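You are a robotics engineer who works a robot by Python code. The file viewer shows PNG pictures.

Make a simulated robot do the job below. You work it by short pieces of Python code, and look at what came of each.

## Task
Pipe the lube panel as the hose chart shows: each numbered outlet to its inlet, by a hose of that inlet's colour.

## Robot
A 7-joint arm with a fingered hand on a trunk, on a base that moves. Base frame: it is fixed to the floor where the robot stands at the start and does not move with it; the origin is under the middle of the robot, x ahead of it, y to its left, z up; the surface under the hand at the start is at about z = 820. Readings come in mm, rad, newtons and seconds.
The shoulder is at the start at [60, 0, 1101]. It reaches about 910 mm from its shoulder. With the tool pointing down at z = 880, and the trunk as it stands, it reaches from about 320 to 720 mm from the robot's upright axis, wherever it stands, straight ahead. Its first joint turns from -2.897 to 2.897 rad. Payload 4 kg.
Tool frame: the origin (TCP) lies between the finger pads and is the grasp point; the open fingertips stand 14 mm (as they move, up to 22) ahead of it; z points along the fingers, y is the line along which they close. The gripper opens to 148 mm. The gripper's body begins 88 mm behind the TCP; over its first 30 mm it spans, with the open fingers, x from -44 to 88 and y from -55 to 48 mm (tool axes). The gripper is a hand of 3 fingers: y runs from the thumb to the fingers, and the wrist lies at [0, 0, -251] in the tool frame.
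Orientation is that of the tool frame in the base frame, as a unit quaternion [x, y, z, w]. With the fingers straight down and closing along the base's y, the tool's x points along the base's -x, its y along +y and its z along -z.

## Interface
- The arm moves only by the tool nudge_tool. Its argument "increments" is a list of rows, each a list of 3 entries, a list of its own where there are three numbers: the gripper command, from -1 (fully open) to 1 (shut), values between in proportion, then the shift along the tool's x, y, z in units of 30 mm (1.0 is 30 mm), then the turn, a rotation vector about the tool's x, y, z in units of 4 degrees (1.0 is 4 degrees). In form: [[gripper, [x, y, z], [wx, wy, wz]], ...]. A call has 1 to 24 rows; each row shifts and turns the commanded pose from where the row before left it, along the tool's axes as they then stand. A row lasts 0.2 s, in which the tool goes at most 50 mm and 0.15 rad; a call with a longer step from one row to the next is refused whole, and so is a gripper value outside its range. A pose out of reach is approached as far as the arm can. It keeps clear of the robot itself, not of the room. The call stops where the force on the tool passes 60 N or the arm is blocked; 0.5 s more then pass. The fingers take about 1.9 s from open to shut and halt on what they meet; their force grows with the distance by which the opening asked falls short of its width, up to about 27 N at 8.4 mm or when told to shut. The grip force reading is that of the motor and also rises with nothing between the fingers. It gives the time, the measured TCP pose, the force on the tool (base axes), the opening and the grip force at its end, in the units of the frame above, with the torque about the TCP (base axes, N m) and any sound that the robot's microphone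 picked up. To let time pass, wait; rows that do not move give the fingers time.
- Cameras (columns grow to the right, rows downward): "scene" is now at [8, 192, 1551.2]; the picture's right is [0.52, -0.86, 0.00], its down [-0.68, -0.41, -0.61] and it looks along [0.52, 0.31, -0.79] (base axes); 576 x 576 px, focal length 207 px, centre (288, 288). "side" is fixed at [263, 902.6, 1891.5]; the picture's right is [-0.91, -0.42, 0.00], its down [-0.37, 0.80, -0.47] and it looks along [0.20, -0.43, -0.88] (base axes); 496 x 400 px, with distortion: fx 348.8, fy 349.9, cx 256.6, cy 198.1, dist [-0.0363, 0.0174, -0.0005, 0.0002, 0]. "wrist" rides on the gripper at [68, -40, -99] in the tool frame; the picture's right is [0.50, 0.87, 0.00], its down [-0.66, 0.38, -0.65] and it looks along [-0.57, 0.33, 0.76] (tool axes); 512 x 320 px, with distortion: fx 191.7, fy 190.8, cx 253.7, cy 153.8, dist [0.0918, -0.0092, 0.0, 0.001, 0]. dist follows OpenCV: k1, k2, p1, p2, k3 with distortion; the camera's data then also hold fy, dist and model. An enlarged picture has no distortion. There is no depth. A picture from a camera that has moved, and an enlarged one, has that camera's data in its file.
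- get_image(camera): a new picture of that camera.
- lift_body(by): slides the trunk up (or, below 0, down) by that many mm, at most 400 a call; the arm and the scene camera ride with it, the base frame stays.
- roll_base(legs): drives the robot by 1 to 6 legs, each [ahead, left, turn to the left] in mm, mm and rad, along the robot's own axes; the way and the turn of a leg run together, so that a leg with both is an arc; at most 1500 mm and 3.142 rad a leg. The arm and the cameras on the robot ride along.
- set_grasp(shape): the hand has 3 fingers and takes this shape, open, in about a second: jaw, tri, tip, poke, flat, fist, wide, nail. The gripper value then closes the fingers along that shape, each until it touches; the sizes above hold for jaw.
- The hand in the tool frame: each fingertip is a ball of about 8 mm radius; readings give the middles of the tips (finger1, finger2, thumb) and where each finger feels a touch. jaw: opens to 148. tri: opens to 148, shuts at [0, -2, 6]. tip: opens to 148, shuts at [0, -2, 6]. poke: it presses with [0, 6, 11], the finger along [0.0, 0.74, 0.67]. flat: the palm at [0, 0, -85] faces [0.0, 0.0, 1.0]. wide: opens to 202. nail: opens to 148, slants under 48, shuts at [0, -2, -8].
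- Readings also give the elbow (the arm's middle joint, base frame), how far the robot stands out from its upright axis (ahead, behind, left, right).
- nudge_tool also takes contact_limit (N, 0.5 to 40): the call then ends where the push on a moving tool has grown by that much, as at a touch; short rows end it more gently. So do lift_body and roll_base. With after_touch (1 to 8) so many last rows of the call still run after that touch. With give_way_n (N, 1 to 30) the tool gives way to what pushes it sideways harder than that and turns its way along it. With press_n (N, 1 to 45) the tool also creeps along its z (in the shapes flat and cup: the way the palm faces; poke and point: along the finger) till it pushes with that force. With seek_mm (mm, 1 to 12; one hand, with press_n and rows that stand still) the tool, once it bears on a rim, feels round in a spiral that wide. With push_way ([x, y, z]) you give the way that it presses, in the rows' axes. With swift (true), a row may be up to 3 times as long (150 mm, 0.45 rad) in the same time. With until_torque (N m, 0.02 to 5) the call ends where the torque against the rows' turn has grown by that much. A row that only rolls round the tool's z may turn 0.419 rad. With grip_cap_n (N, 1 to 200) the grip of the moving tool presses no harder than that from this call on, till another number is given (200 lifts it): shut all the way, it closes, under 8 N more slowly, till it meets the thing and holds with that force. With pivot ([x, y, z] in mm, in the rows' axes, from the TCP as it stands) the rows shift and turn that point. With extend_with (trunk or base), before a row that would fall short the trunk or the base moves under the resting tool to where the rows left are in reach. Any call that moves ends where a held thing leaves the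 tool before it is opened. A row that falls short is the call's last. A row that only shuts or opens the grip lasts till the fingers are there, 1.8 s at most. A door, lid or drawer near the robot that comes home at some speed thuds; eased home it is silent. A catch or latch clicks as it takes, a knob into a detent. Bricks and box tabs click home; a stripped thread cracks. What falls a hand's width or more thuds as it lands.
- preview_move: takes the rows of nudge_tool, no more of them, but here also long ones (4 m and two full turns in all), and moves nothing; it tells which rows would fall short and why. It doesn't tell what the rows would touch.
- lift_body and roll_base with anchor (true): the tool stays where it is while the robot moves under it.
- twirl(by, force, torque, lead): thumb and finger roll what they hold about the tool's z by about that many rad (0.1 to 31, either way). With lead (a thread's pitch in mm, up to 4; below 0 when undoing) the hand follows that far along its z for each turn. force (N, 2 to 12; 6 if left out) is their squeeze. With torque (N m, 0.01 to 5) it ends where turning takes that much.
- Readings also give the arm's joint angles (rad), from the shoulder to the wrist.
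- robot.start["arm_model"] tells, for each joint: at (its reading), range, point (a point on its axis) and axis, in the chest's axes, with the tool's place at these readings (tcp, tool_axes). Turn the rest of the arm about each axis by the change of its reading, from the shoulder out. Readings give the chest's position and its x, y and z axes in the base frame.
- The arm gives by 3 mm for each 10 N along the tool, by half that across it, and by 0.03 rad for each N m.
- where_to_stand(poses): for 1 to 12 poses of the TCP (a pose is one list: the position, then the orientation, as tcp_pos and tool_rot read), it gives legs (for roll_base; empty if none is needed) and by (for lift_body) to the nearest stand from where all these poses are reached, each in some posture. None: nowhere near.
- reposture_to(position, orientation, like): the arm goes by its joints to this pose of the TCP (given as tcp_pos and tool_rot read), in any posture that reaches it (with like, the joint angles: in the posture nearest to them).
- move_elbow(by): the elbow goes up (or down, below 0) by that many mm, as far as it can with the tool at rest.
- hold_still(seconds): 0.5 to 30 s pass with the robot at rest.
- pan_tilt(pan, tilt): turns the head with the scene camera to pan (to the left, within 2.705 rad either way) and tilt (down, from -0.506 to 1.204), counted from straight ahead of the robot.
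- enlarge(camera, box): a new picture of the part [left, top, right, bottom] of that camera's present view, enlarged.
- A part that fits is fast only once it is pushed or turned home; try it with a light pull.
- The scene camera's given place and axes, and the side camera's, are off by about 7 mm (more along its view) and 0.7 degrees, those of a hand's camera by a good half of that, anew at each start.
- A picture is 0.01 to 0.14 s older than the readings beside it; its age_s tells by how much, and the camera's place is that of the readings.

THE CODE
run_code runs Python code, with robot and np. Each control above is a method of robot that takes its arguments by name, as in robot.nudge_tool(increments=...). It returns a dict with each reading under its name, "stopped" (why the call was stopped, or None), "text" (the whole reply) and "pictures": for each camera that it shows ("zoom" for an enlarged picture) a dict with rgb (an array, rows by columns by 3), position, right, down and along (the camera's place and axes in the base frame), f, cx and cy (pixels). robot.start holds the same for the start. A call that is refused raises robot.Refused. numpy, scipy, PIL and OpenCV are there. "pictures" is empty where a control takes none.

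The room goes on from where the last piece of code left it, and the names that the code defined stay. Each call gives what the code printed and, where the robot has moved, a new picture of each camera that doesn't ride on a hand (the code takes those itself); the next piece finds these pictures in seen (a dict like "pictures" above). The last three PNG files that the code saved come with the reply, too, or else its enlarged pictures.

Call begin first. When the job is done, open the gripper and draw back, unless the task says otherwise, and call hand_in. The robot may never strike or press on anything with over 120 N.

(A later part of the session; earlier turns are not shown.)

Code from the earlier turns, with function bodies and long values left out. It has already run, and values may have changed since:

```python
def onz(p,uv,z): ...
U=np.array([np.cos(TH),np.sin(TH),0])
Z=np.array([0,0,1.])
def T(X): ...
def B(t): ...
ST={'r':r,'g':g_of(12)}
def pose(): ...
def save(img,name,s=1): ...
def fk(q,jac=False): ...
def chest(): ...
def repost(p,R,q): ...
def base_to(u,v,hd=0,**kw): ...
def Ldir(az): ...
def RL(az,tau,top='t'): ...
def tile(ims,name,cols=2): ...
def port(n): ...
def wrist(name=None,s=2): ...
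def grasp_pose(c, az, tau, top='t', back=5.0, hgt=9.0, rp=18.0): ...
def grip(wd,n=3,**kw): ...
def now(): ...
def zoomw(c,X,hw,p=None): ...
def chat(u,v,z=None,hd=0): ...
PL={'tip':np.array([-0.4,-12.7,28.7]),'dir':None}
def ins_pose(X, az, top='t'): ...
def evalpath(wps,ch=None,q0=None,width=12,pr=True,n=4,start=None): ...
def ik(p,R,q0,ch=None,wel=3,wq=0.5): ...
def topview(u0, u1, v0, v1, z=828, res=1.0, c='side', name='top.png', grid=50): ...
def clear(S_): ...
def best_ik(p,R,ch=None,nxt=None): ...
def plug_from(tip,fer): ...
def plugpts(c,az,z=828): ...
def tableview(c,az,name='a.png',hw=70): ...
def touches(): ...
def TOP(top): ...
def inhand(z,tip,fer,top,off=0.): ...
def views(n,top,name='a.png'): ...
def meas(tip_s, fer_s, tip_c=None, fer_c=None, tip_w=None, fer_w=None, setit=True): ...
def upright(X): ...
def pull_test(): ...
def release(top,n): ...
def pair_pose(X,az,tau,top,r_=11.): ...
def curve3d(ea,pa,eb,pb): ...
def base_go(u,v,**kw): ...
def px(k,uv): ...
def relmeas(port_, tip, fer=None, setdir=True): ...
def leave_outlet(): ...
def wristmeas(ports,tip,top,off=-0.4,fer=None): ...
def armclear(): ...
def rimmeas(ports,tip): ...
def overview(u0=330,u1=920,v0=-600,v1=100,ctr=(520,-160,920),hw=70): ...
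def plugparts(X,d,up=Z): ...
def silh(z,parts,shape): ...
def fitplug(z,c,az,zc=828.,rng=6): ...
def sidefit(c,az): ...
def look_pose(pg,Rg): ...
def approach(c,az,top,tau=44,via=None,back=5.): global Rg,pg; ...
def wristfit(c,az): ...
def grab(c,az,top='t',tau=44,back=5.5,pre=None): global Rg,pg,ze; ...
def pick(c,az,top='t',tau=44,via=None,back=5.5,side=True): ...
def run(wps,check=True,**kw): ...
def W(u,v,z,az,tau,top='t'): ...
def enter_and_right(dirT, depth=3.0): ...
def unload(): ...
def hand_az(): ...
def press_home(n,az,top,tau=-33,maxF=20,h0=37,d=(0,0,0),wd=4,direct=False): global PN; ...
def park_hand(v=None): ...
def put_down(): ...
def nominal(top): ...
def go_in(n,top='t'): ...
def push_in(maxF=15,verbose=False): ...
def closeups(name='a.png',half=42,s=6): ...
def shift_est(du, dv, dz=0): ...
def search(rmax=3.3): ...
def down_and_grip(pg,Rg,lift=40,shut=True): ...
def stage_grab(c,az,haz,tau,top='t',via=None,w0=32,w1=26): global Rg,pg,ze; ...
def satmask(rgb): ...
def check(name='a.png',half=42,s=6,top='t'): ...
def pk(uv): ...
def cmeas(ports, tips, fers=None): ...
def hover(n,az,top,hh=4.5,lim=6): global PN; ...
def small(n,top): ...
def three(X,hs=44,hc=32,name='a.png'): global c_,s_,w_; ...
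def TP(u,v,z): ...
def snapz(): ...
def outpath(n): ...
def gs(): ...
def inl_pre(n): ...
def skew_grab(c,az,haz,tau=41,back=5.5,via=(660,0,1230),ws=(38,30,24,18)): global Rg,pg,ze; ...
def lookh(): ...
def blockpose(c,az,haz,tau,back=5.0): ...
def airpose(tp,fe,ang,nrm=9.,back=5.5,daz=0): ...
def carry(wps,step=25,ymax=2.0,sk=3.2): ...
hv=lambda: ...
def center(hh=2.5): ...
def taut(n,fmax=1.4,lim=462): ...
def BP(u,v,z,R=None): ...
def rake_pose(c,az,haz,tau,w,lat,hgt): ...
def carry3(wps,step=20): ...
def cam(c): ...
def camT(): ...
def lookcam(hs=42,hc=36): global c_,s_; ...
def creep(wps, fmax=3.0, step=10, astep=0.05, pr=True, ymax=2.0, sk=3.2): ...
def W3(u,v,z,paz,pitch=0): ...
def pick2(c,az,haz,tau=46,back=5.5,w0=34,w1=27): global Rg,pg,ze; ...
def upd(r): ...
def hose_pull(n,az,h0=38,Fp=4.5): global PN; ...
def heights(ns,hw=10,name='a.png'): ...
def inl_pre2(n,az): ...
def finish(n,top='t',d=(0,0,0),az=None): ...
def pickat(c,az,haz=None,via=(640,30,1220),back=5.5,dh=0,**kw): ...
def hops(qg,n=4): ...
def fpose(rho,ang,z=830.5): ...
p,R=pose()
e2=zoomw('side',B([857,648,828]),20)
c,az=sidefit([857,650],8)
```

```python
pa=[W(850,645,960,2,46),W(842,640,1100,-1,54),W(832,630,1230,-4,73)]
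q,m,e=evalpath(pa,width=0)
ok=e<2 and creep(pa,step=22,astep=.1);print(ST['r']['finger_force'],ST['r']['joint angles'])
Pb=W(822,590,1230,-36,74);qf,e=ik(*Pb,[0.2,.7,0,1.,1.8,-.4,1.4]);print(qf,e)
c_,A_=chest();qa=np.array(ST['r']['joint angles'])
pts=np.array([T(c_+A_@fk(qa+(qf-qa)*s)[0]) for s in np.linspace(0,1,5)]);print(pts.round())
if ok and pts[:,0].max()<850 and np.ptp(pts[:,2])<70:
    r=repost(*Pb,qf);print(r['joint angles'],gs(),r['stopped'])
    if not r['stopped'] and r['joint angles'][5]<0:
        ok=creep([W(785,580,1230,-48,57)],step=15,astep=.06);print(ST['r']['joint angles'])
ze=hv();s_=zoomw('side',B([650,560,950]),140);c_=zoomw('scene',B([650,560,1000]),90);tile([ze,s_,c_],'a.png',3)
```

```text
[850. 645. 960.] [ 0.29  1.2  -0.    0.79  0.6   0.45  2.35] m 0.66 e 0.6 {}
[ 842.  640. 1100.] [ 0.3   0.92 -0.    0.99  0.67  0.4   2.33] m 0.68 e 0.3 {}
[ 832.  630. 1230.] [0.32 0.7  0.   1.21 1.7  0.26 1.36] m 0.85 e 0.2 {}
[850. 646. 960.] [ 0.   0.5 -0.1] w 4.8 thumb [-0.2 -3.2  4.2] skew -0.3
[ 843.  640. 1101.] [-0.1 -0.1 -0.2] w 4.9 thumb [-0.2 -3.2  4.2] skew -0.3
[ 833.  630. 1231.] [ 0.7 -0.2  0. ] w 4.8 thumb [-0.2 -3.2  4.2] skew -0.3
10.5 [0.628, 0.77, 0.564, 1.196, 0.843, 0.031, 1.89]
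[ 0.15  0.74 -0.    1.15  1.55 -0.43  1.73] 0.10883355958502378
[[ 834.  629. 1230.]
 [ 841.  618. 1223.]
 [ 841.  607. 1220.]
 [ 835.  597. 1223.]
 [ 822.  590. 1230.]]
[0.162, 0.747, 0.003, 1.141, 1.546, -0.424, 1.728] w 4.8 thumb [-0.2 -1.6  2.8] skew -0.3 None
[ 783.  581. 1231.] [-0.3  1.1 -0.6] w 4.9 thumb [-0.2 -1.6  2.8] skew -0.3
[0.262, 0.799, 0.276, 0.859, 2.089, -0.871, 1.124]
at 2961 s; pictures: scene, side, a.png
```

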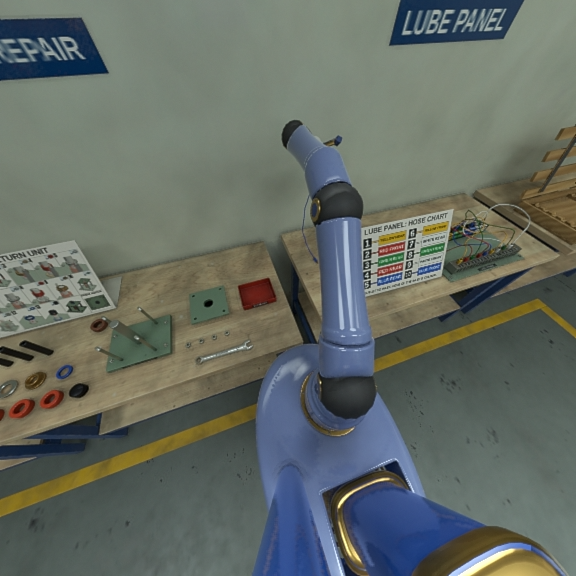

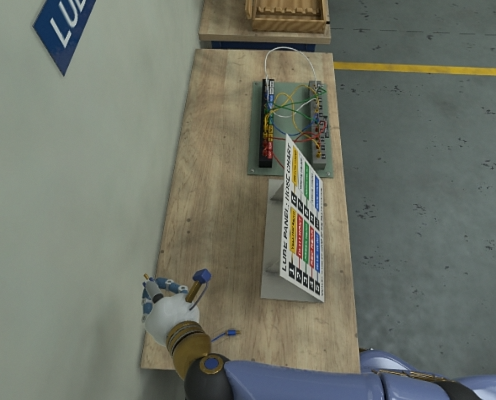

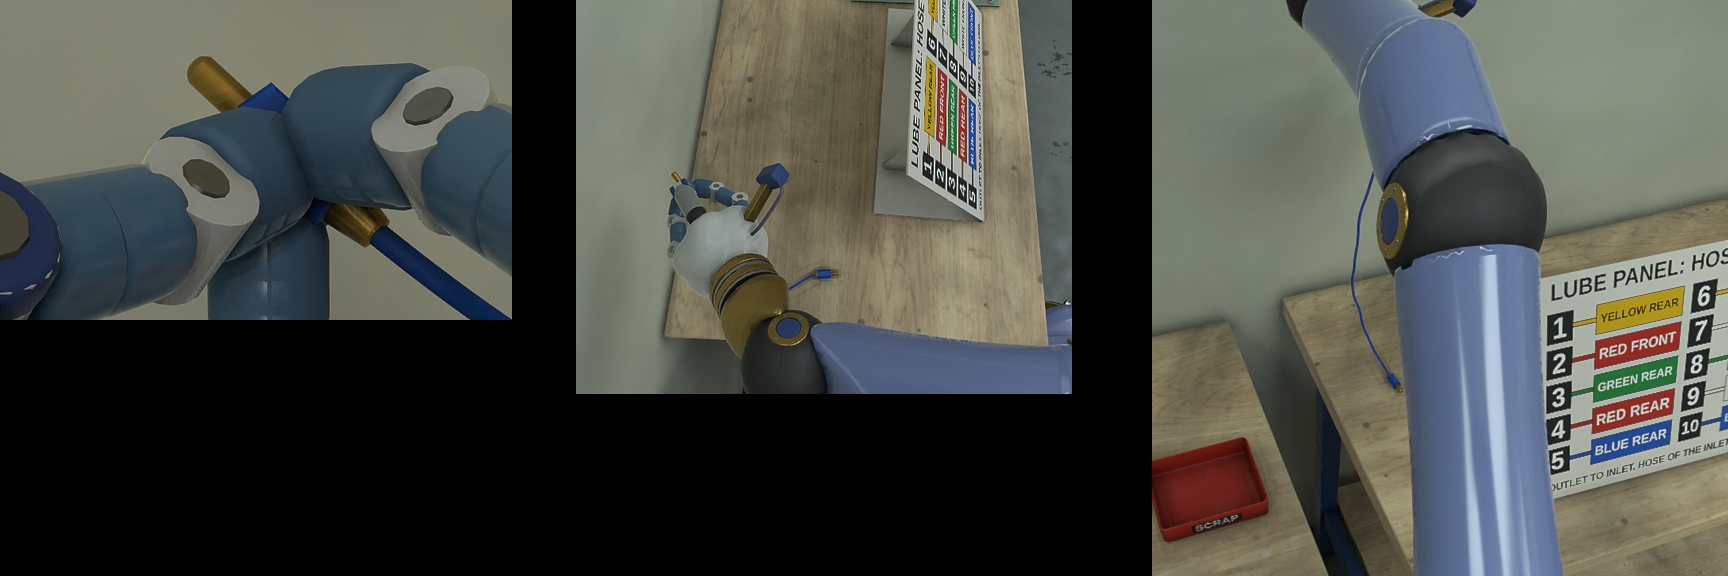

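```python
base_to(10,630,anchor=True)
ok=creep([W(770,560,1270,-50,58),W(755,470,1270,-55,56)],step=15,astep=.06)
if ok:
    base_to(15,430,anchor=True);ok=creep([W(752,270,1255,-62,54)],step=18,astep=.06)
if ok:
    base_to(22,220,anchor=True);ok=creep([W(752,70,1230,-66,52)],step=18,astep=.06)
if ok:
    base_to(30,20,anchor=True);ok=creep([W(748,-100,1190,-70,50)],step=18,astep=.06)
print(gs(),ST['r']['joint angles'],armclear());upd(robot.pan_tilt(pan=0.2,tilt=0.95))
ze=hv();s_=zoomw('side',B([700,200,900]),140);c_=zoomw('scene',B([700,100,1000]),90);tile([ze,s_,c_],'a.png',3)
```

```text
base (array([   9.56,  634.54, 1144.  ]), np.float64(-0.012350761692460748)) None [-235.7, 589.0, 0.393]
[ 770.  560. 1270.] [0.5 0.9 0. ] w 4.9 thumb [-0.2 -1.6  2.8] skew -0.3
[ 757.  469. 1270.] [ 0.4  0.8 -0.3] w 4.9 thumb [-0.2 -1.6  2.8] skew -0.3
base (array([  13.87,  431.21, 1143.7 ]), np.float64(-0.012350761692460748)) None [-152.2, 404.9, 0.384]
[ 752.  270. 1254.] [ 0.4 -0.1 -0.2] w 5.0 thumb [-0.2 -1.6  2.8] skew -0.3
base (array([  18.28,  265.19, 1144.  ]), np.float64(0.03876756586880718)) None [-81.4, 249.0, 0.392]
[ 751.   70. 1228.] [-0.  -0.1 -1. ] w 5.0 thumb [-0.2 -1.6  2.8] skew -0.3
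base (array([  28.19,   60.74, 1143.9 ]), np.float64(-0.3028004455892322)) None [3.0, 66.1, 0.389]
[ 747. -101. 1189.] [-0.4 -0.   0.1] w 5.0 thumb [-0.2 -1.6  2.8] skew -0.3
w 5.0 thumb [-0.2 -1.6  2.8] skew -0.3 [0.11, 0.817, 0.34, 0.888, 2.018, -1.346, 1.52] {'plugs': 99}
at 3002 s; pictures: scene, side, a.png
```

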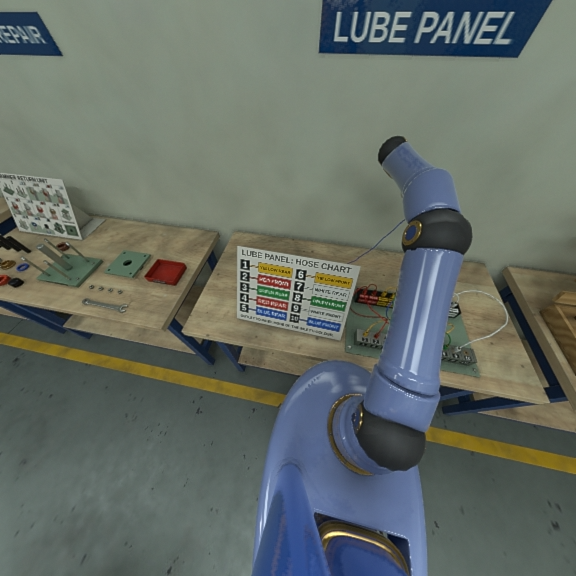

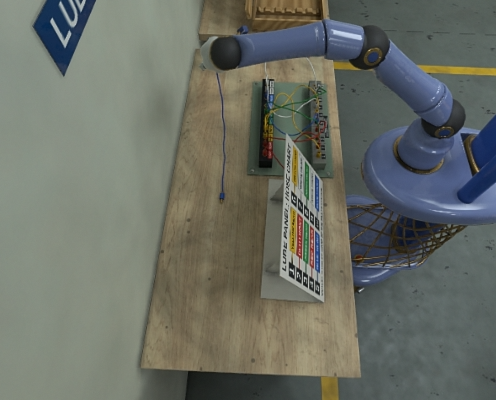

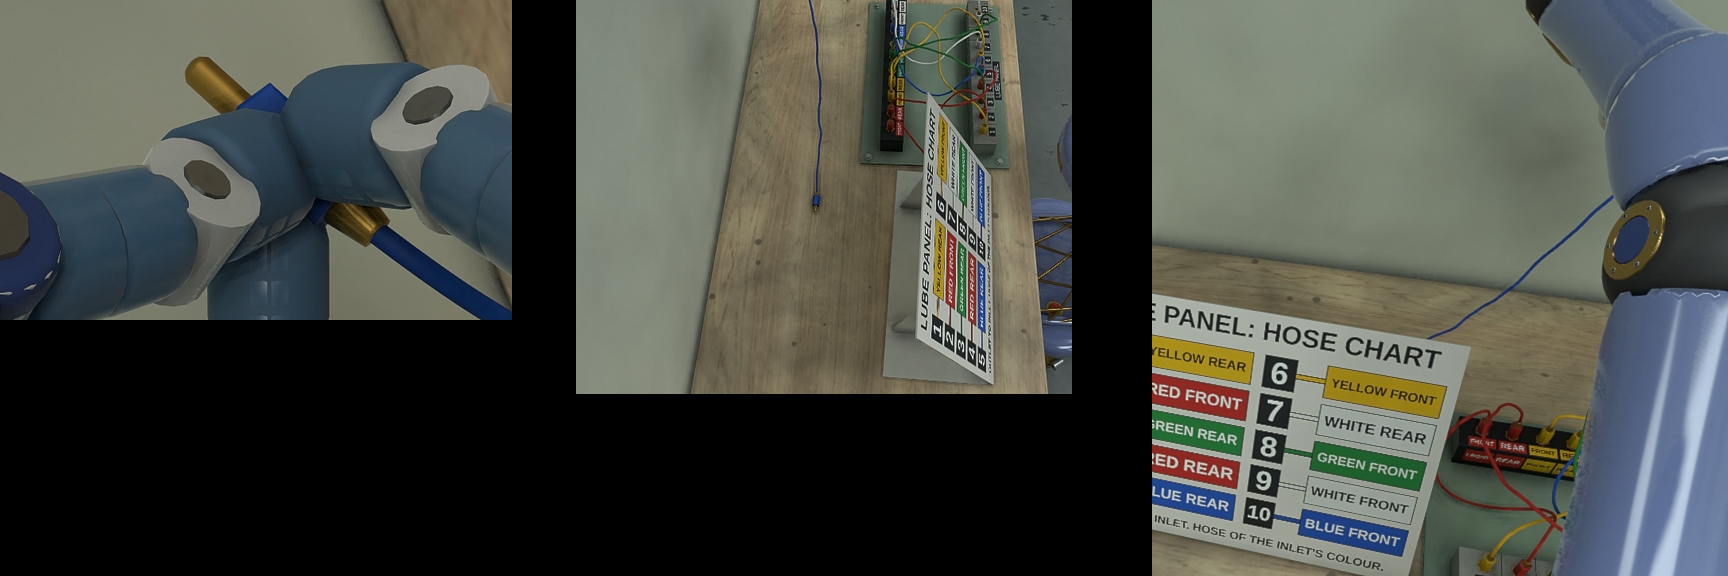

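```python
base_to(32,-140,anchor=True);ok=creep([W(745,-200,1100,-76,48)],step=18,astep=.06);base_to(32,-265,anchor=True) if False else None
base_to(58,-255,anchor=True)
pb=[W(745,-275,950,-80,46),W(745,-312,848,-82,46)]
q,m,e=evalpath(pb,width=0)
ok=ok and e<2 and creep(pb,step=18,astep=.06)
if ok:
    put_down();creep([W(738,-315,1000,-80,46),W(690,-340,1200,-76,44),W(585,-400,1300,-78,46)],step=30,astep=.1,ymax=99,sk=99)
    qg=best_ik(B([585,-400,1300]),RL(-79,46));q0=np.array(ST['r']['joint angles']);c_,A_=chest()
    pts=np.array([T(c_+A_@fk(q0+(qg-q0)*s)[0]) for s in np.linspace(0,1,9)]);print(qg,pts[:,0].max(),pts[:,2].min())
    if pts[:,0].max()<830 and pts[:,2].min()>1200: hops(qg)
im,_=topview(330,920,-420,250,res=1.,name=None)
e2=zoomw('side',port('i7')+Z*50,24);e1=zoomw('scene',port('i7')+Z*50,24);tile([im,e2,e1],'a.png',3)
```

```text
base (array([  32.  , -138.59, 1143.4 ]), np.float64(-0.22831816731510018)) None [83.7, -118.3, 0.388]
[ 745. -199. 1100.] [-0.6 -0.1  0. ] w 5.0 thumb [-0.2 -1.6  2.8] skew -0.3
base (array([  57.83, -254.72, 1144.1 ]), np.float64(-0.012350761692460748)) None [145.7, -215.0, 0.387]
[ 745. -275.  950.] [-0.26  1.12 -0.    0.98  2.29 -1.26  2.02] m 0.54 e 0.4 {}
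[ 745. -312.  848.] [-0.2   1.32 -0.    0.9   2.25 -1.17  2.11] m 0.58 e 0.5 {'h_table': 12}
[ 745. -275.  949.] [ 0.9 -0.6 -0.6] w 5.0 thumb [-0.2 -1.6  2.8] skew -0.3
[ 746. -313.  846.] [-0.2 -0.  -0.3] w 5.0 thumb [-0.2 -1.6  2.8] skew -0.3
put [ 0.52 -0.32 -0.2 ] True [835.28 835.03 839.61]
[ 738. -316. 1000.] [ 0.4 -0.5  0.1] w 31.0 thumb [ -0.2 -22.3   6. ] skew -0.4
[ 692. -342. 1200.] [0.2 0.8 0.6] w 31.0 thumb [ -0.2 -22.3   6. ] skew -0.4
[ 583. -398. 1301.] [ 0.1  0.4 -0.2] w 31.0 thumb [ -0.2 -22.3   6. ] skew -0.4
[-0.11  0.22 -0.04  1.44 -0.8   1.42 -1.6 ] 798.7749973263017 1263.2449176604596
[ 752. -366. 1460.] [0.194, 0.222, 0.33, 1.443, 1.492, -0.756, 0.784] None
[ 797. -200. 1456.] [0.084, 0.22, 0.19, 1.442, 0.757, -0.019, -0.042] None
[ 728. -212. 1295.] [0.012, 0.22, 0.105, 1.44, -0.052, 0.698, -0.794] None
[ 586. -399. 1301.] [-0.045, 0.218, 0.03, 1.435, -0.81, 1.426, -1.595] None
at 3038 s; pictures: scene, side
```

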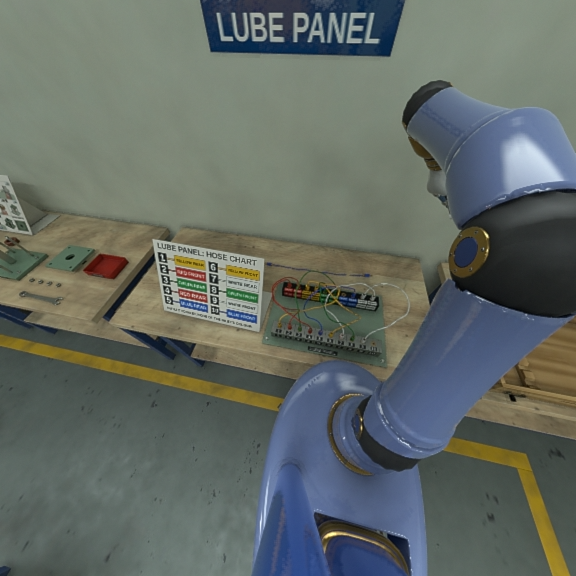

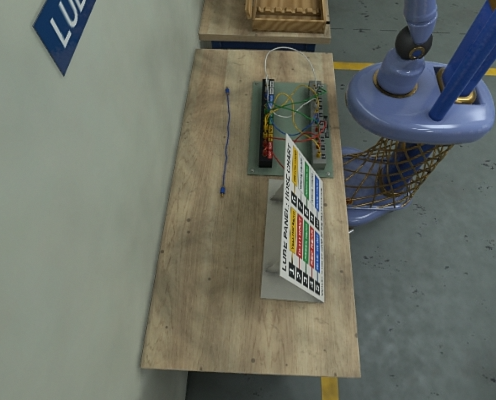

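```python
save(im,'b.png');tile([e2,e1],'a.png',2)
```

```text
at 3038 s; pictures: b.png, a.png
```

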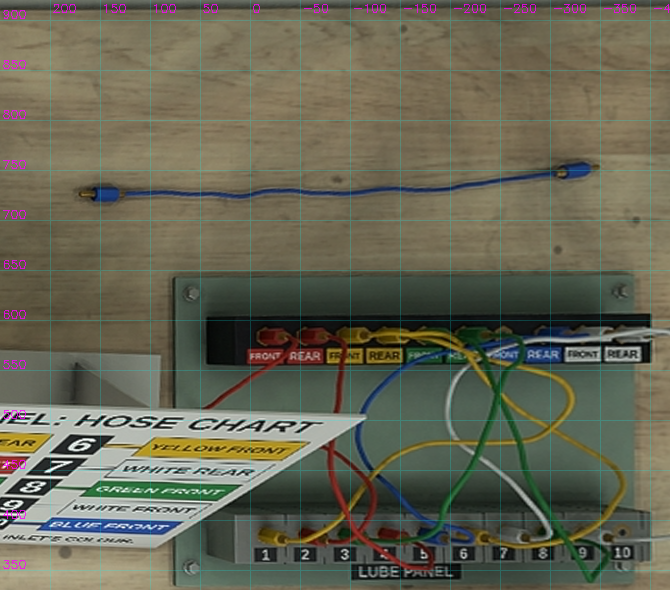

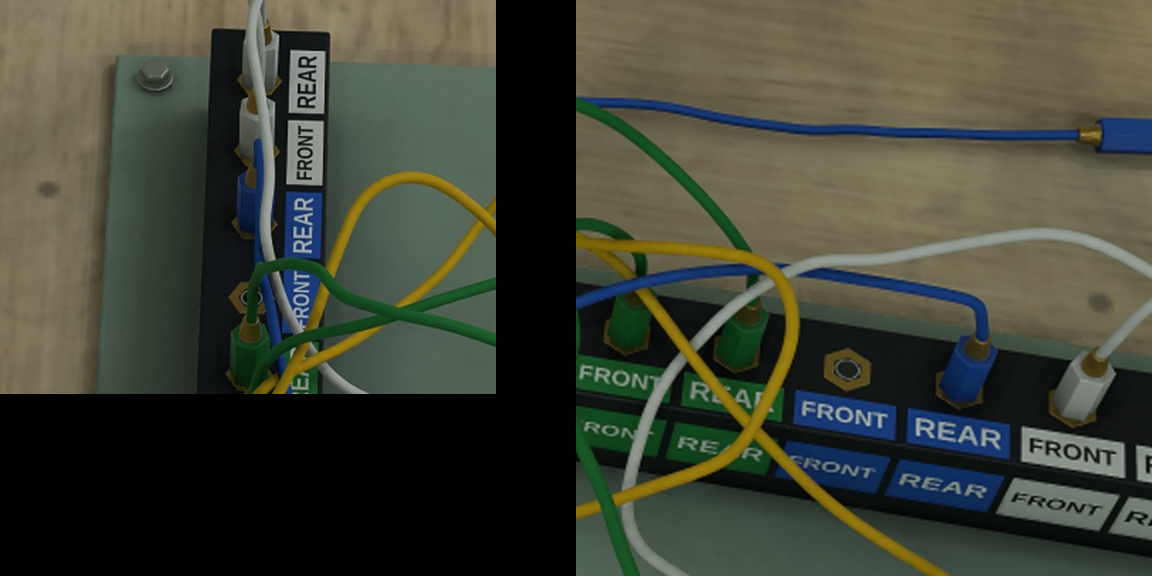

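```python
print(T(port('i7')))
curve3d(e1,[(406,320),(402,299),(380,292),(330,283),(270,275),(200,268)],e2,[(254,170),(258,143),(258,200),(260,250),(268,310),(280,360)])
curve3d(e1,[(470,234),(400,243),(310,257),(240,262),(200,280)],e2,[(255,0),(252,40),(260,100),(268,170),(266,230),(274,280),(296,330),(320,365)])
```

```text
[ 584.73 -212.59  871.2 ]
(406, 320) [[584.0, -249.0, 914.0], [584.0, -249.0, 914.0]]
(402, 299) [[585.0, -245.0, 921.0]]
(380, 292) [[584.0, -237.0, 927.0]]
(330, 283) [[585.0, -222.0, 928.0], [584.0, -221.0, 928.0]]
(270, 275) [[583.0, -201.0, 928.0]]
(200, 268) [[581.0, -179.0, 928.0]]
(470, 234) [[588.0, -257.0, 959.0]]
(400, 243) [[585.0, -237.0, 953.0]]
(310, 257) [[580.0, -211.0, 944.0]]
(240, 262) [[580.0, -190.0, 936.0]]
(200, 280) [[578.0, -179.0, 926.0]]
at 3038 s; pictures: none, as the robot has not moved
```

```python
c,az=sidefit([750,-325],-82);haz=-79
pg,Rg=grasp_pose(c,haz,46,'t',back=5.5,hgt=8.5)
grip(40,1,grip_cap_n=15)
q,m,e=evalpath([W(738,-325,1150,haz,46),(pg+Z*130,Rg),(pg,Rg)],width=27)
if e<2.5 and ST['r']['joint angles'][5]>0:
    creep([W(738,-325,1150,haz,46),(pg+Z*130,Rg)],step=30,astep=.1,ymax=99,sk=99);pick2(c,az,haz,back=5.5,w0=32,w1=25)
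```

```text
side fit [ 749.28 -321.54] -81.4 q 0.51
[ 738. -325. 1150.] [-0.18  0.82 -0.    0.94 -0.81  1.43 -1.45] m 0.57 e 0.2 {}
[ 749. -318.  970.] [-0.19  1.05 -0.    1.06 -0.88  1.2  -1.17] m 0.65 e 0.3 {}
[ 749. -318.  840.] [-0.19  1.32 -0.    0.95 -0.93  1.11 -1.03] m 0.74 e 0.5 {'h_table': -1}
[ 740. -322. 1151.] [-0.7  0.7 -0.1] w 40.2 thumb [ -0.2 -27.6   6.3] skew -0.5
[ 748. -317.  972.] [-0.6 -0.3 -0.4] w 40.2 thumb [ -0.2 -27.6   6.3] skew -0.5
[ 749. -318.  880.] [-0.19  1.22 -0.    1.01 -0.92  1.13 -1.06] m 0.83 e 0.4 {}
[ 749. -318.  840.] [-0.19  1.32 -0.    0.95 -0.93  1.11 -1.03] m 0.74 e 0.5 {'h_table': 0}
wrist fit [ 747.52 -321.15] -81.0 q 0.73 shift [-1.76  0.39]
(array([-0.4,  1.2, -0.7]), np.float64(0.6))
down [-1.27  0.71  0.36] [ 0.17 -1.15  1.  ] tips z [829.8  829.28 851.88]
held w 5.9 thumb [-0.4 -1.8  2.8] skew -0.8 14.6 None
at 3064 s; pictures: scene, side, a.png
```

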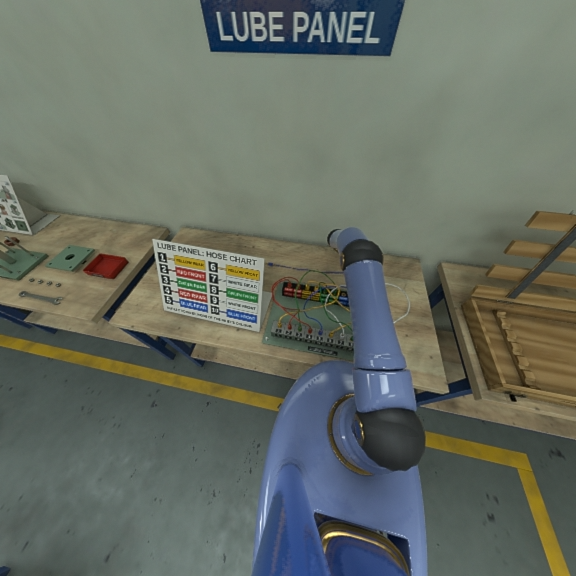

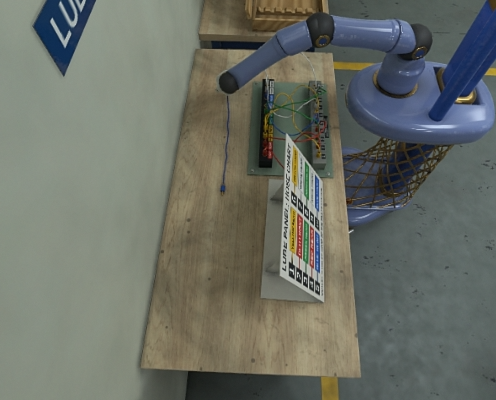

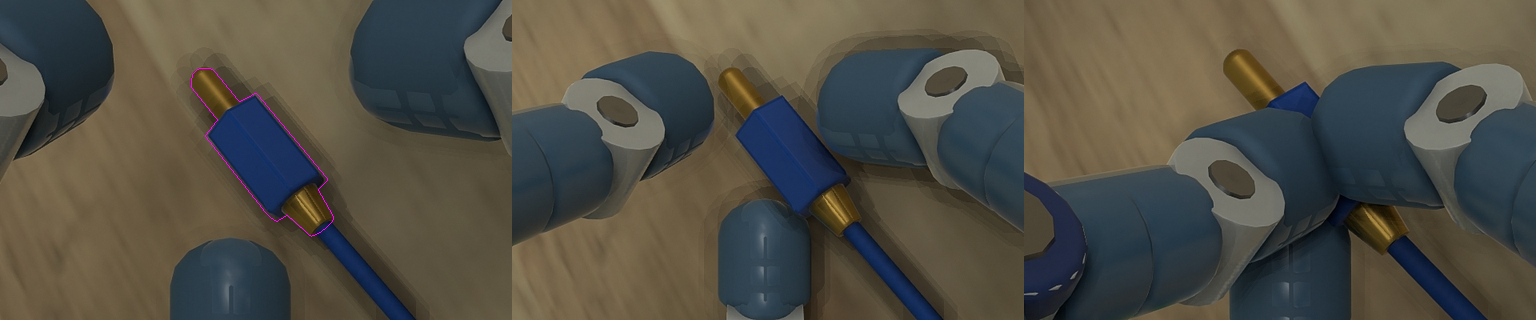

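```python
PL['tip'],PL['dir']=inhand(ze,(213,60),(373,242),'t',off=0.)
v=T(port('i7'))[1]
ok=creep([W(740,-318,900,-82,38),W(720,-312,935,-86,12)],step=18,astep=.08)
if ok:
    base_to(58,v-185,anchor=True);print(gs())
    pa=[W(695,v-80,945,-68,-25),W(650,v-40,932,-47,-44),ins_pose(port('i7')+Z*15+Ldir(-40)*20,-40,'t')]
    q,m,e=evalpath(pa+[ins_pose(port('i7')-Z*12,-40,'t')],width=0)
    ok=e<2.5 and creep(pa,step=14,astep=.07)
if ok:
    ze=hv();s_=zoomw('side',B([620,-150,900]),50);c_=zoomw('scene',B([600,-180,920]),45);tile([ze,s_,c_],'b.png',3);hover('i7',-40,'t');print(gs())
```

```text
tip [  0.   -12.61  29.94] len 43.0 angle 45.8
[ 741. -319.  903.] [-0.4 -0.3  0.5] w 5.9 thumb [-0.4 -1.8  2.8] skew 0.7
[ 718. -310.  936.] [-0.4  0.6  0.4] w 5.9 thumb [-0.4 -1.8  2.8] skew 0.7
base (array([  57.51, -396.06, 1142.7 ]), np.float64(-0.07405401325208477)) None [203.9, -343.8, 0.393]
w 5.9 thumb [-0.4 -1.8  2.8] skew 0.7
[ 695. -293.  945.] [-0.01  1.05  0.    0.97  0.42  1.31 -2.09] m 0.69 e 0.3 {}
[ 650. -253.  932.] [-0.03  1.32 -0.    0.61  0.56  1.75 -2.35] m 0.26 e 0.9 {}
[ 609. -233.  916.] [-0.08  1.22 -0.    0.87  0.51  1.64 -2.48] m 0.29 e 0.7 {'h_plugs': 11}
[ 594. -220.  889.] [-0.11  1.21 -0.    0.97  0.53  1.55 -2.52] m 0.39 e 0.5 {'h_plugs': -1, 'h_iblock': 0}
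[ 694. -291.  946.] [-0.1 -0.1  1.1] w 5.9 thumb [-0.4 -1.8  2.8] skew 0.7
[ 650. -252.  934.] [-0.3 -0.4 -0.1] w 5.9 thumb [-0.4 -1.8  2.8] skew 0.7
[ 609. -233.  917.] [-0.1  0.1  0.4] w 5.9 thumb [-0.4 -1.8  2.8] skew 0.7
t 3084.9 T [ 594.14 -220.77  904.5 ] F(T) [-0.83  1.64  1.9 ] w 5.9 ff 15.1 stop None q [0.211, 1.3, 0.737, 0.983, -0.115, 1.499, -2.176]
tip est [ 0.22 -0.56  3.05] F [-0.47  0.95  2.3 ]
  tips [[10.3, 5.1, 4.6], [-10.4, 4.1, 5.0], [0.1, -0.5, 2.2]] touch [[6.0, 5.8, 10.4], [-7.1, 5.5, 10.2], None] []
w 5.9 thumb [ 0.1 -0.5  2.2] skew 1.0
at 3085 s; pictures: scene, side, b.png, a.png
```

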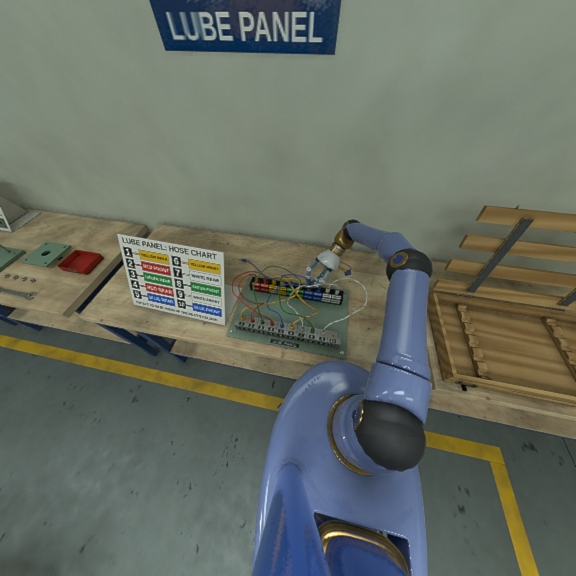

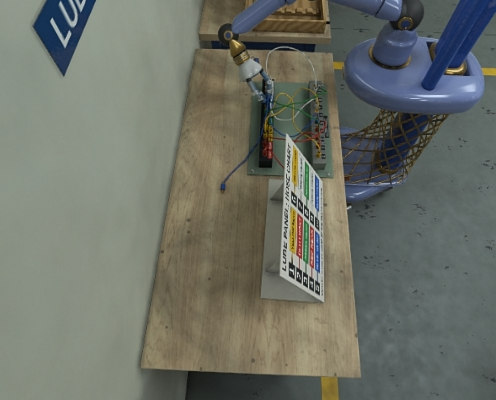

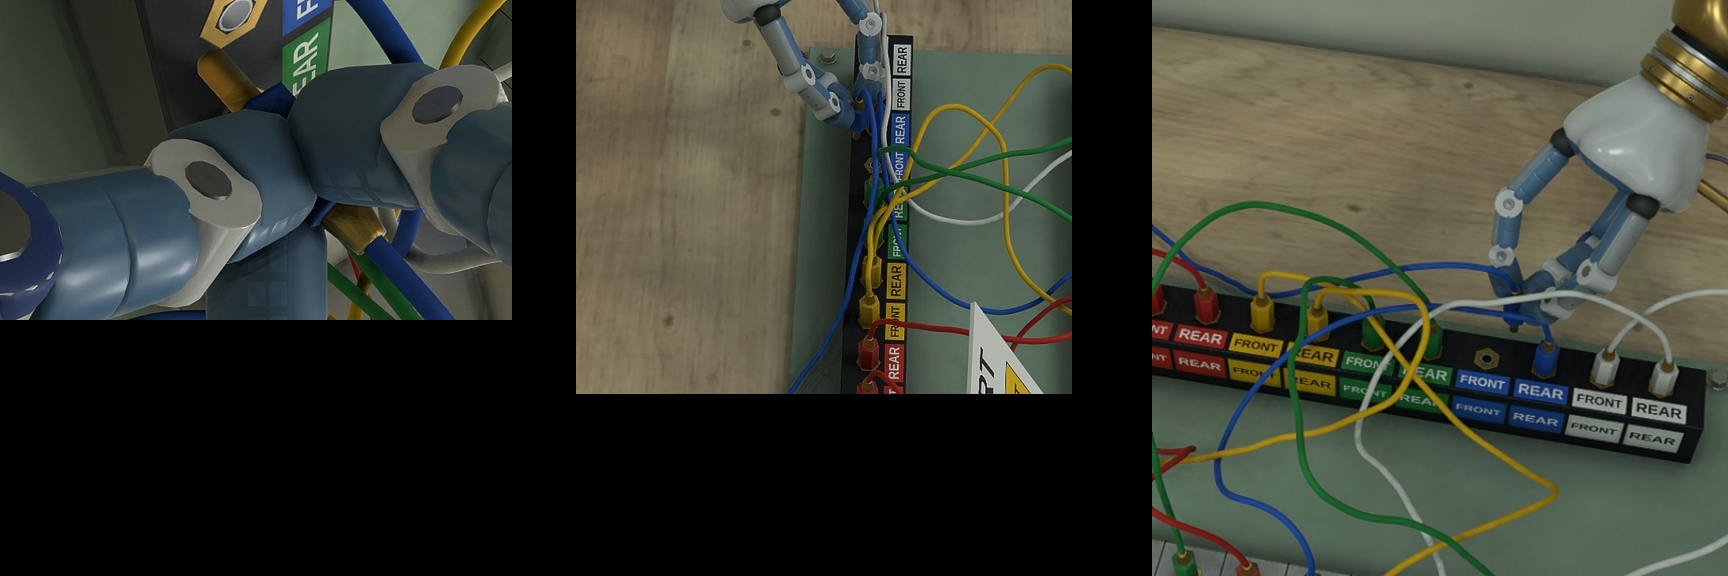

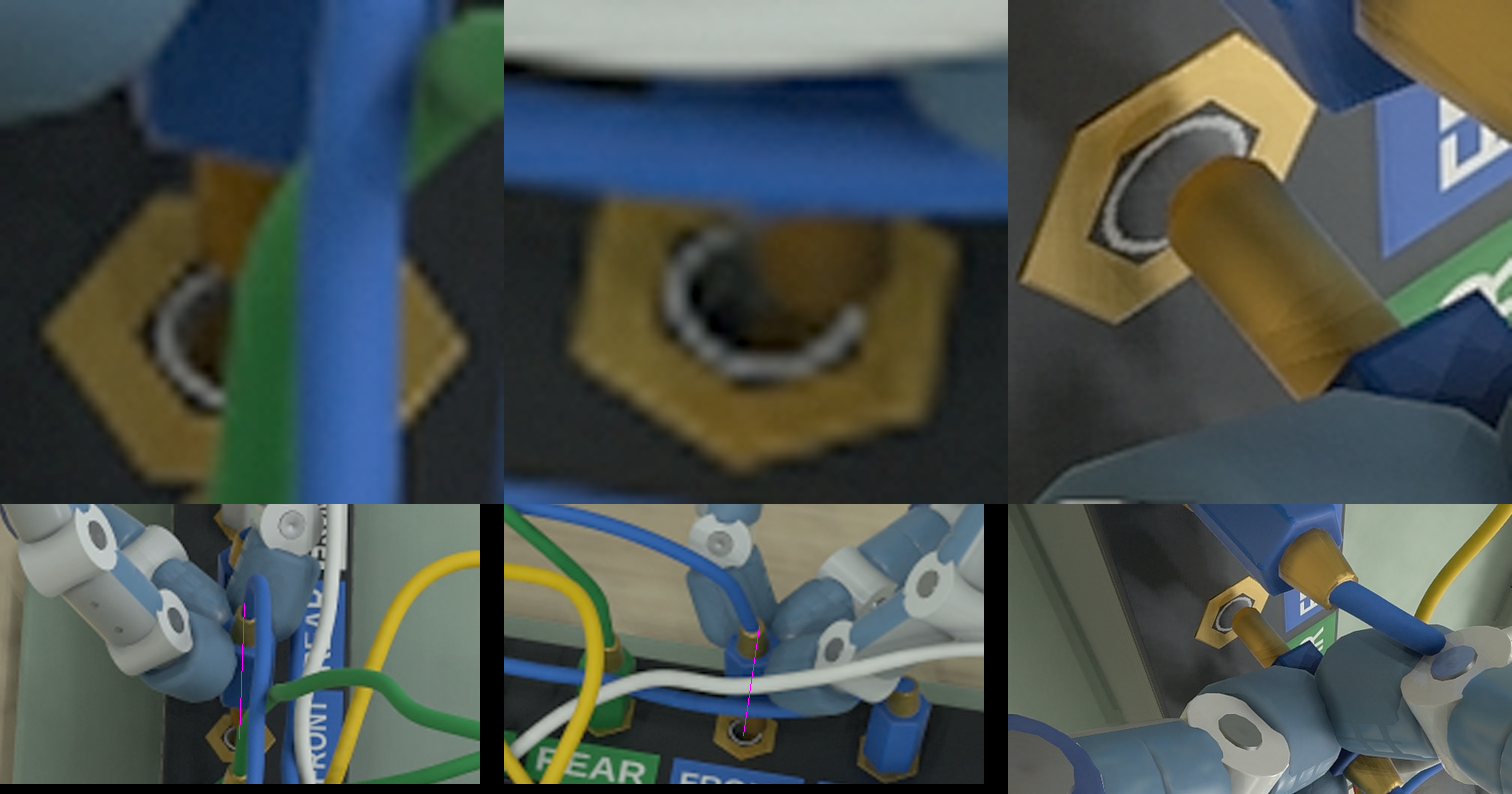

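```python
cmeas([(252,338),(765,302),(1177,184)],[(820,268),(1216,203)],[(247,613),(753,626)])
center(2.0);check();print(gs())
```

```text
tip [-0.05 -2.3   3.37] [0.05, 0.05] was [ 0.22 -0.56  3.05]
fer [-0.64  1.78 46.78] [0.1, 0.1] len 43.6 dir [ 0.01 -0.09 -1.  ]
centre [-1.97 -0.78  1.93] 9
tip est [-1.8  -0.63  2.03] F [-0.32  1.32  2.3 ]
  tips [[9.9, 7.1, 4.5], [-10.4, 4.1, 5.0], [0.1, -0.5, 2.2]] touch [[4.9, 6.9, 10.3], [-7.3, 6.7, 10.0], None] []
w 5.7 thumb [ 0.1 -0.5  2.2] skew 3.0
at 3093 s; pictures: scene, side, a.png
```

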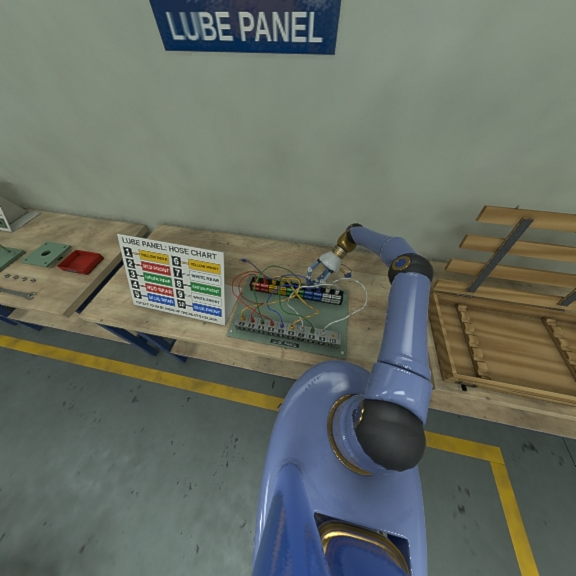

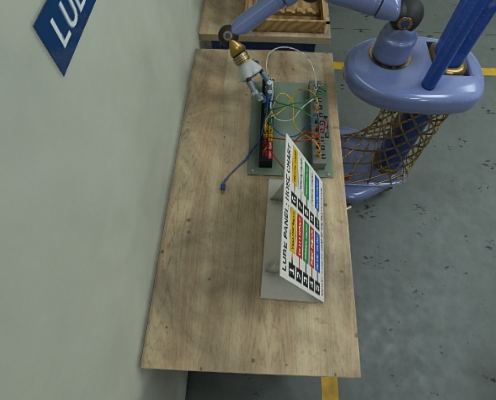

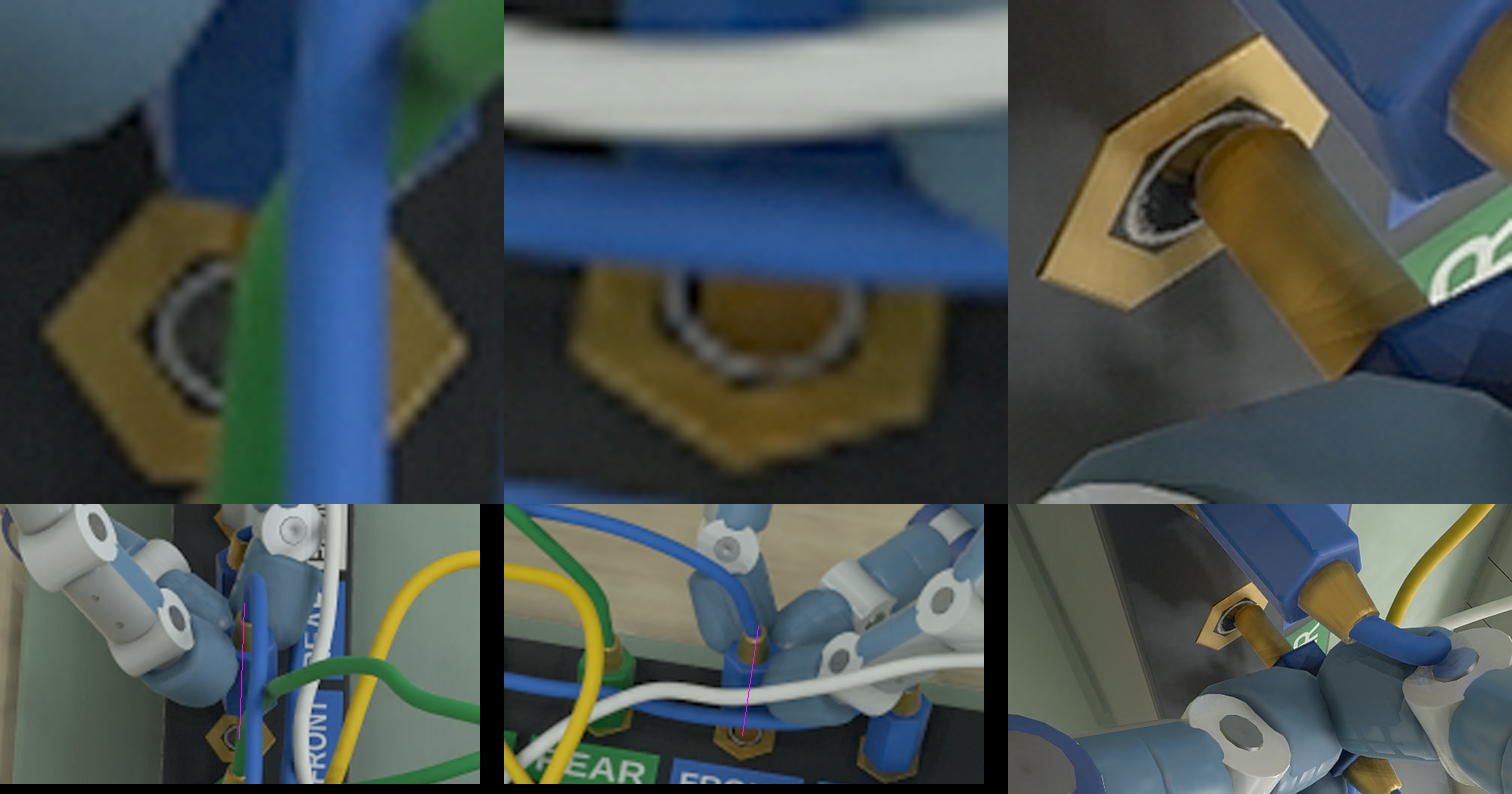

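```python
p,R=pose();creep([(p+Z*6+Ldir(-40)*6,R),(p+Z*10+Ldir(-20)*24,R)],step=4,fmax=4.5,sk=5)
q0=np.array(ST['r']['joint angles'])
for az_ in(-28,-22,-15):
    for bu,bv in((58,-396),(58,-340),(58,-290),(66,-340)):
        ch=chat(bu,bv);o=[]
        for P_ in(ins_pose(port('i7')+Z*8+Ldir(az_)*20,az_,'t'),ins_pose(port('i7')+Z*4,az_,'t'),ins_pose(port('i7')-Z*14,az_,'t')):
            q,e=ik(*P_,[0,1.2,0,.9,.4,1.7,-2.5],ch);o.append('q4 %.2f q6 %.2f q7 %.2f e %.1f'%(q[3],q[5],q[6],e))
        print(az_,bu,bv,o)
ze=hv();s_=zoomw('side',port('i7')+Z*30,22);c_=zoomw('scene',port('i7')+Z*30,20);tile([ze,s_,c_],'b.png',3)
```

```text
[ 597. -225.  908.] [-0.9  1.3  1.8] w 5.7 thumb [ 0.1 -0.5  2.2] skew 3.0
[ 615. -229.  913.] [ 0.6 -0.6 -1. ] w 5.7 thumb [ 0.1 -0.5  2.2] skew 1.2
-28 58 -396 ['q4 0.42 q6 1.93 q7 -2.55 e 2.0', 'q4 0.68 q6 1.80 q7 -2.61 e 0.8', 'q4 0.65 q6 1.79 q7 -2.62 e 0.9']
-28 58 -340 ['q4 0.49 q6 1.94 q7 -2.65 e 1.4', 'q4 0.74 q6 1.81 q7 -2.70 e 0.7', 'q4 0.71 q6 1.80 q7 -2.70 e 0.8']
-28 58 -290 ['q4 0.47 q6 1.97 q7 -2.72 e 1.5', 'q4 0.74 q6 1.84 q7 -2.76 e 0.7', 'q4 0.71 q6 1.83 q7 -2.77 e 0.8']
-28 66 -340 ['q4 0.62 q6 1.88 q7 -2.68 e 0.9', 'q4 0.82 q6 1.77 q7 -2.72 e 0.6', 'q4 0.80 q6 1.76 q7 -2.73 e 0.6']
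-22 58 -396 ['q4 0.28 q6 2.00 q7 -2.54 e 10.4', 'q4 0.49 q6 1.92 q7 -2.63 e 1.4', 'q4 0.45 q6 1.92 q7 -2.63 e 1.8']
-22 58 -340 ['q4 0.37 q6 2.00 q7 -2.62 e 7.4', 'q4 0.60 q6 1.91 q7 -2.73 e 1.0', 'q4 0.56 q6 1.90 q7 -2.73 e 1.2']
-22 58 -290 ['q4 0.42 q6 2.00 q7 -2.70 e 8.2', 'q4 0.61 q6 1.92 q7 -2.80 e 0.9', 'q4 0.58 q6 1.91 q7 -2.81 e 1.1']
-22 66 -340 ['q4 0.42 q6 2.00 q7 -2.70 e 2.0', 'q4 0.70 q6 1.86 q7 -2.75 e 0.7', 'q4 0.68 q6 1.84 q7 -2.76 e 0.8']
-15 58 -396 ['q4 0.32 q6 2.00 q7 -2.61 e 22.1', 'q4 0.35 q6 2.00 q7 -2.62 e 7.9', 'q4 0.30 q6 2.00 q7 -2.64 e 8.9']
-15 58 -340 ['q4 0.40 q6 2.00 q7 -2.71 e 17.8', 'q4 0.43 q6 2.00 q7 -2.73 e 3.3', 'q4 0.38 q6 2.00 q7 -2.74 e 3.9']
-15 58 -290 ['q4 0.45 q6 2.00 q7 -2.79 e 17.2', 'q4 0.48 q6 2.00 q7 -2.82 e 2.6', 'q4 0.43 q6 2.00 q7 -2.83 e 2.8']
-15 66 -340 ['q4 0.42 q6 2.00 q7 -2.71 e 11.6', 'q4 0.55 q6 1.96 q7 -2.80 e 1.2', 'q4 0.51 q6 1.95 q7 -2.80 e 1.4']
at 3096 s; pictures: scene, side, b.png
```

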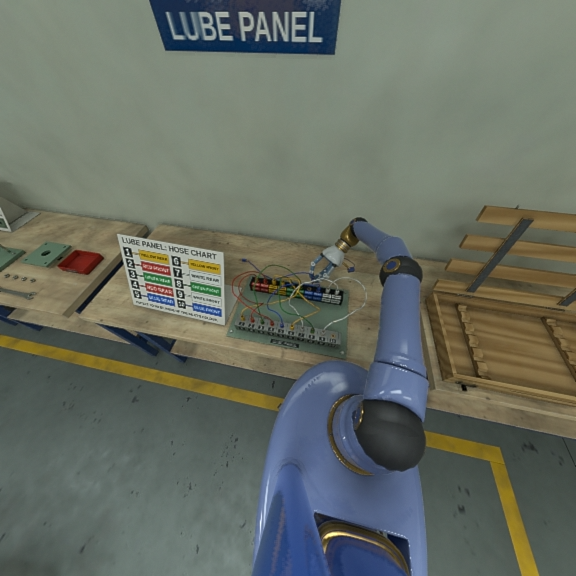

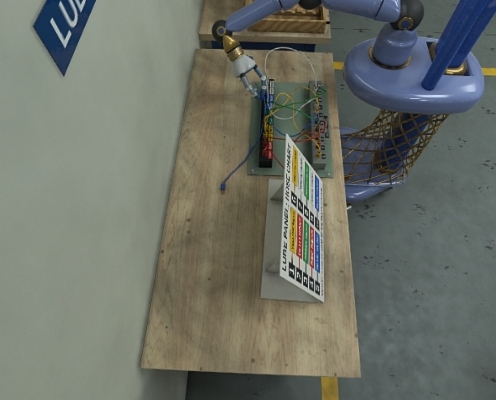

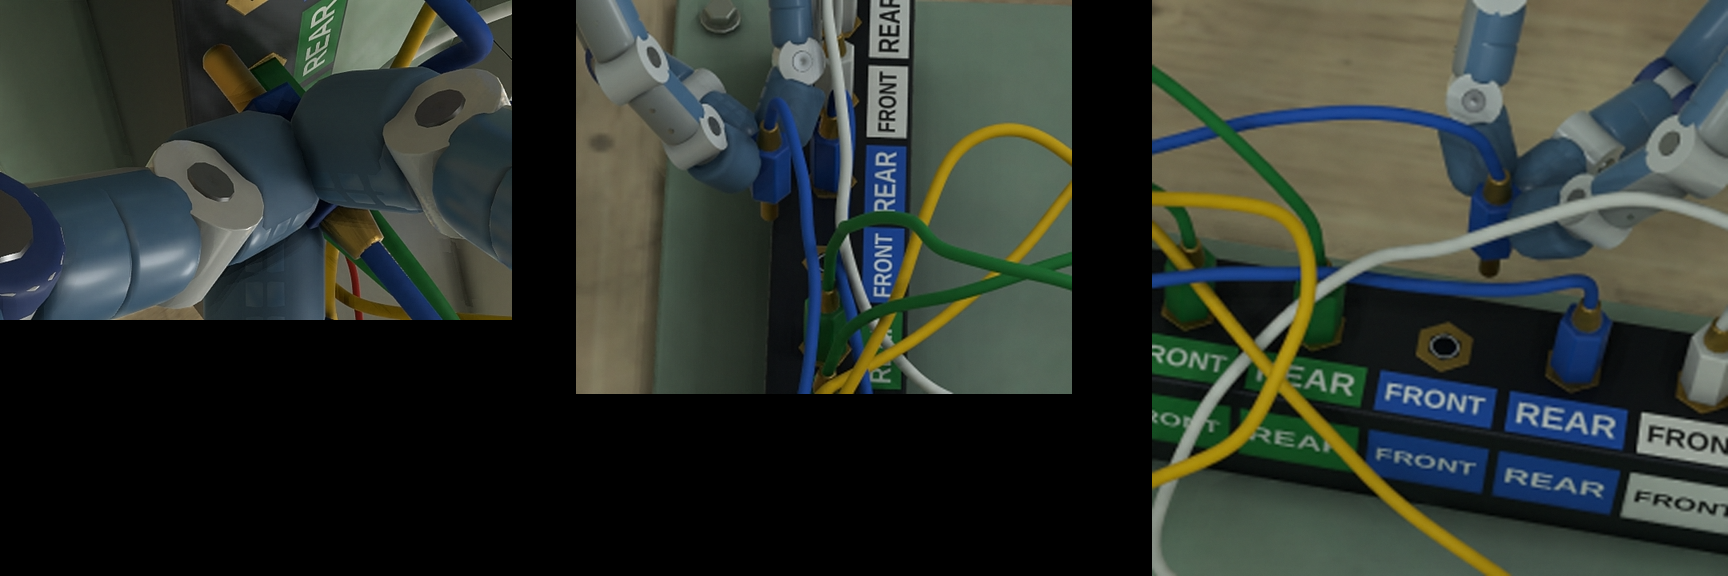

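```python
pa=[W(650,v-40,932,-47,-44),W(695,v-80,945,-68,-25),W(712,-312,935,-84,12),W(716,-322,890,-84,42),W(716,-324,848,-84,46)]
q,m,e=evalpath(pa,width=0)
ok=e<2.5 and creep(pa,step=14,astep=.07,sk=4)
if ok:
    put_down();creep([W(712,-330,1000,-82,40),W(700,-330,1120,-70,0)],step=30,astep=.1,ymax=99,sk=99)
    r=upd(robot.set_grasp(shape='poke'));print(r['text'])
    w_=wrist();s_=zoomw('side',pose()[0]+Z*40,50);c_=zoomw('scene',pose()[0]+Z*40,50);tile([w_,s_,c_],'a.png',3)
```

```text
[ 650. -253.  932.] [-0.03  1.32 -0.    0.61  0.56  1.75 -2.35] m 0.25 e 0.9 {}
[ 695. -293.  945.] [-0.01  1.05 -0.    0.97  0.42  1.32 -2.09] m 0.37 e 0.6 {}
[ 712. -312.  935.] [-0.23  0.99 -0.01  1.06 -0.23  1.13 -1.35] m 0.80 e 0.3 {}
[ 716. -322.  890.] [-0.39  1.26  0.    0.84 -0.72  1.35 -1.01] m 0.65 e 0.5 {}
[ 716. -324.  848.] [-0.41  1.4  -0.    0.72 -0.77  1.38 -0.97] m 0.62 e 0.8 {'h_table': 12}
[ 650. -252.  931.] [-0.4 -0.3 -0.5] w 5.7 thumb [ 0.1 -0.5  2.2] skew 1.2
[ 696. -291.  945.] [-1.1 -0.2 -0.9] w 5.7 thumb [ 0.1 -0.5  2.2] skew 1.2
[ 712. -313.  936.] [-0.1  0.4 -0.7] w 5.7 thumb [ 0.1 -0.5  2.2] skew 1.2
[ 715. -322.  889.] [-0.2  0.4 -0.1] w 5.7 thumb [ 0.1 -0.5  2.2] skew 1.2
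[ 716. -323.  849.] [-0.4 -0.2 -0.1] w 5.7 thumb [ 0.1 -0.5  2.2] skew 1.2
put [-0.31 -0.74  0.9 ] True [833.29 833.66 838.94]
[ 711. -332.  998.] [-0.1 -0.2  0.2] w 29.2 thumb [ -0.2 -22.6   5.9] skew 0.3
[ 700. -331. 1118.] [ 0.3  0.1 -0.4] w 29.2 thumb [ -0.2 -22.6   5.9] skew 0.3
time: 3122.6
tcp_pos: [774.1, -37.3, 1119.9]
tool_rot: [-0.362, 0.932, -0.001, -0.002]
ft_force: [0.3, -0.3, -0.3]
moment: [0.01, 0.01, 0.01]
grip_width: 0.0
finger_force: 0.1
shape: poke
fingertips: [[14.6, 8.3, -29.5], [-14.0, 7.6, -30.3], [-0.3, 2.9, 4.6]]
joint angles: [0.028, 0.796, 0.325, 0.864, -0.23, 1.515, -1.7]
elbow: [499.8, -215.4, 1353.3]
trunk travel left (down, up): [-578.0, 12.0]
robot x, y, heading: [203.8, -343.6, 0.393]
stands out: [701.0, 334.0, 339.0, 313.0]
chest position: [204.1, -344.5, 1142.6]
chest axes: [[0.9243, 0.3816, -0.0001], [-0.3816, 0.9243, -0.0001], [0.0001, 0.0001, 1.0]]
head pan, tilt: [0.202, 0.951]
at 3123 s; pictures: scene, side, a.png
```

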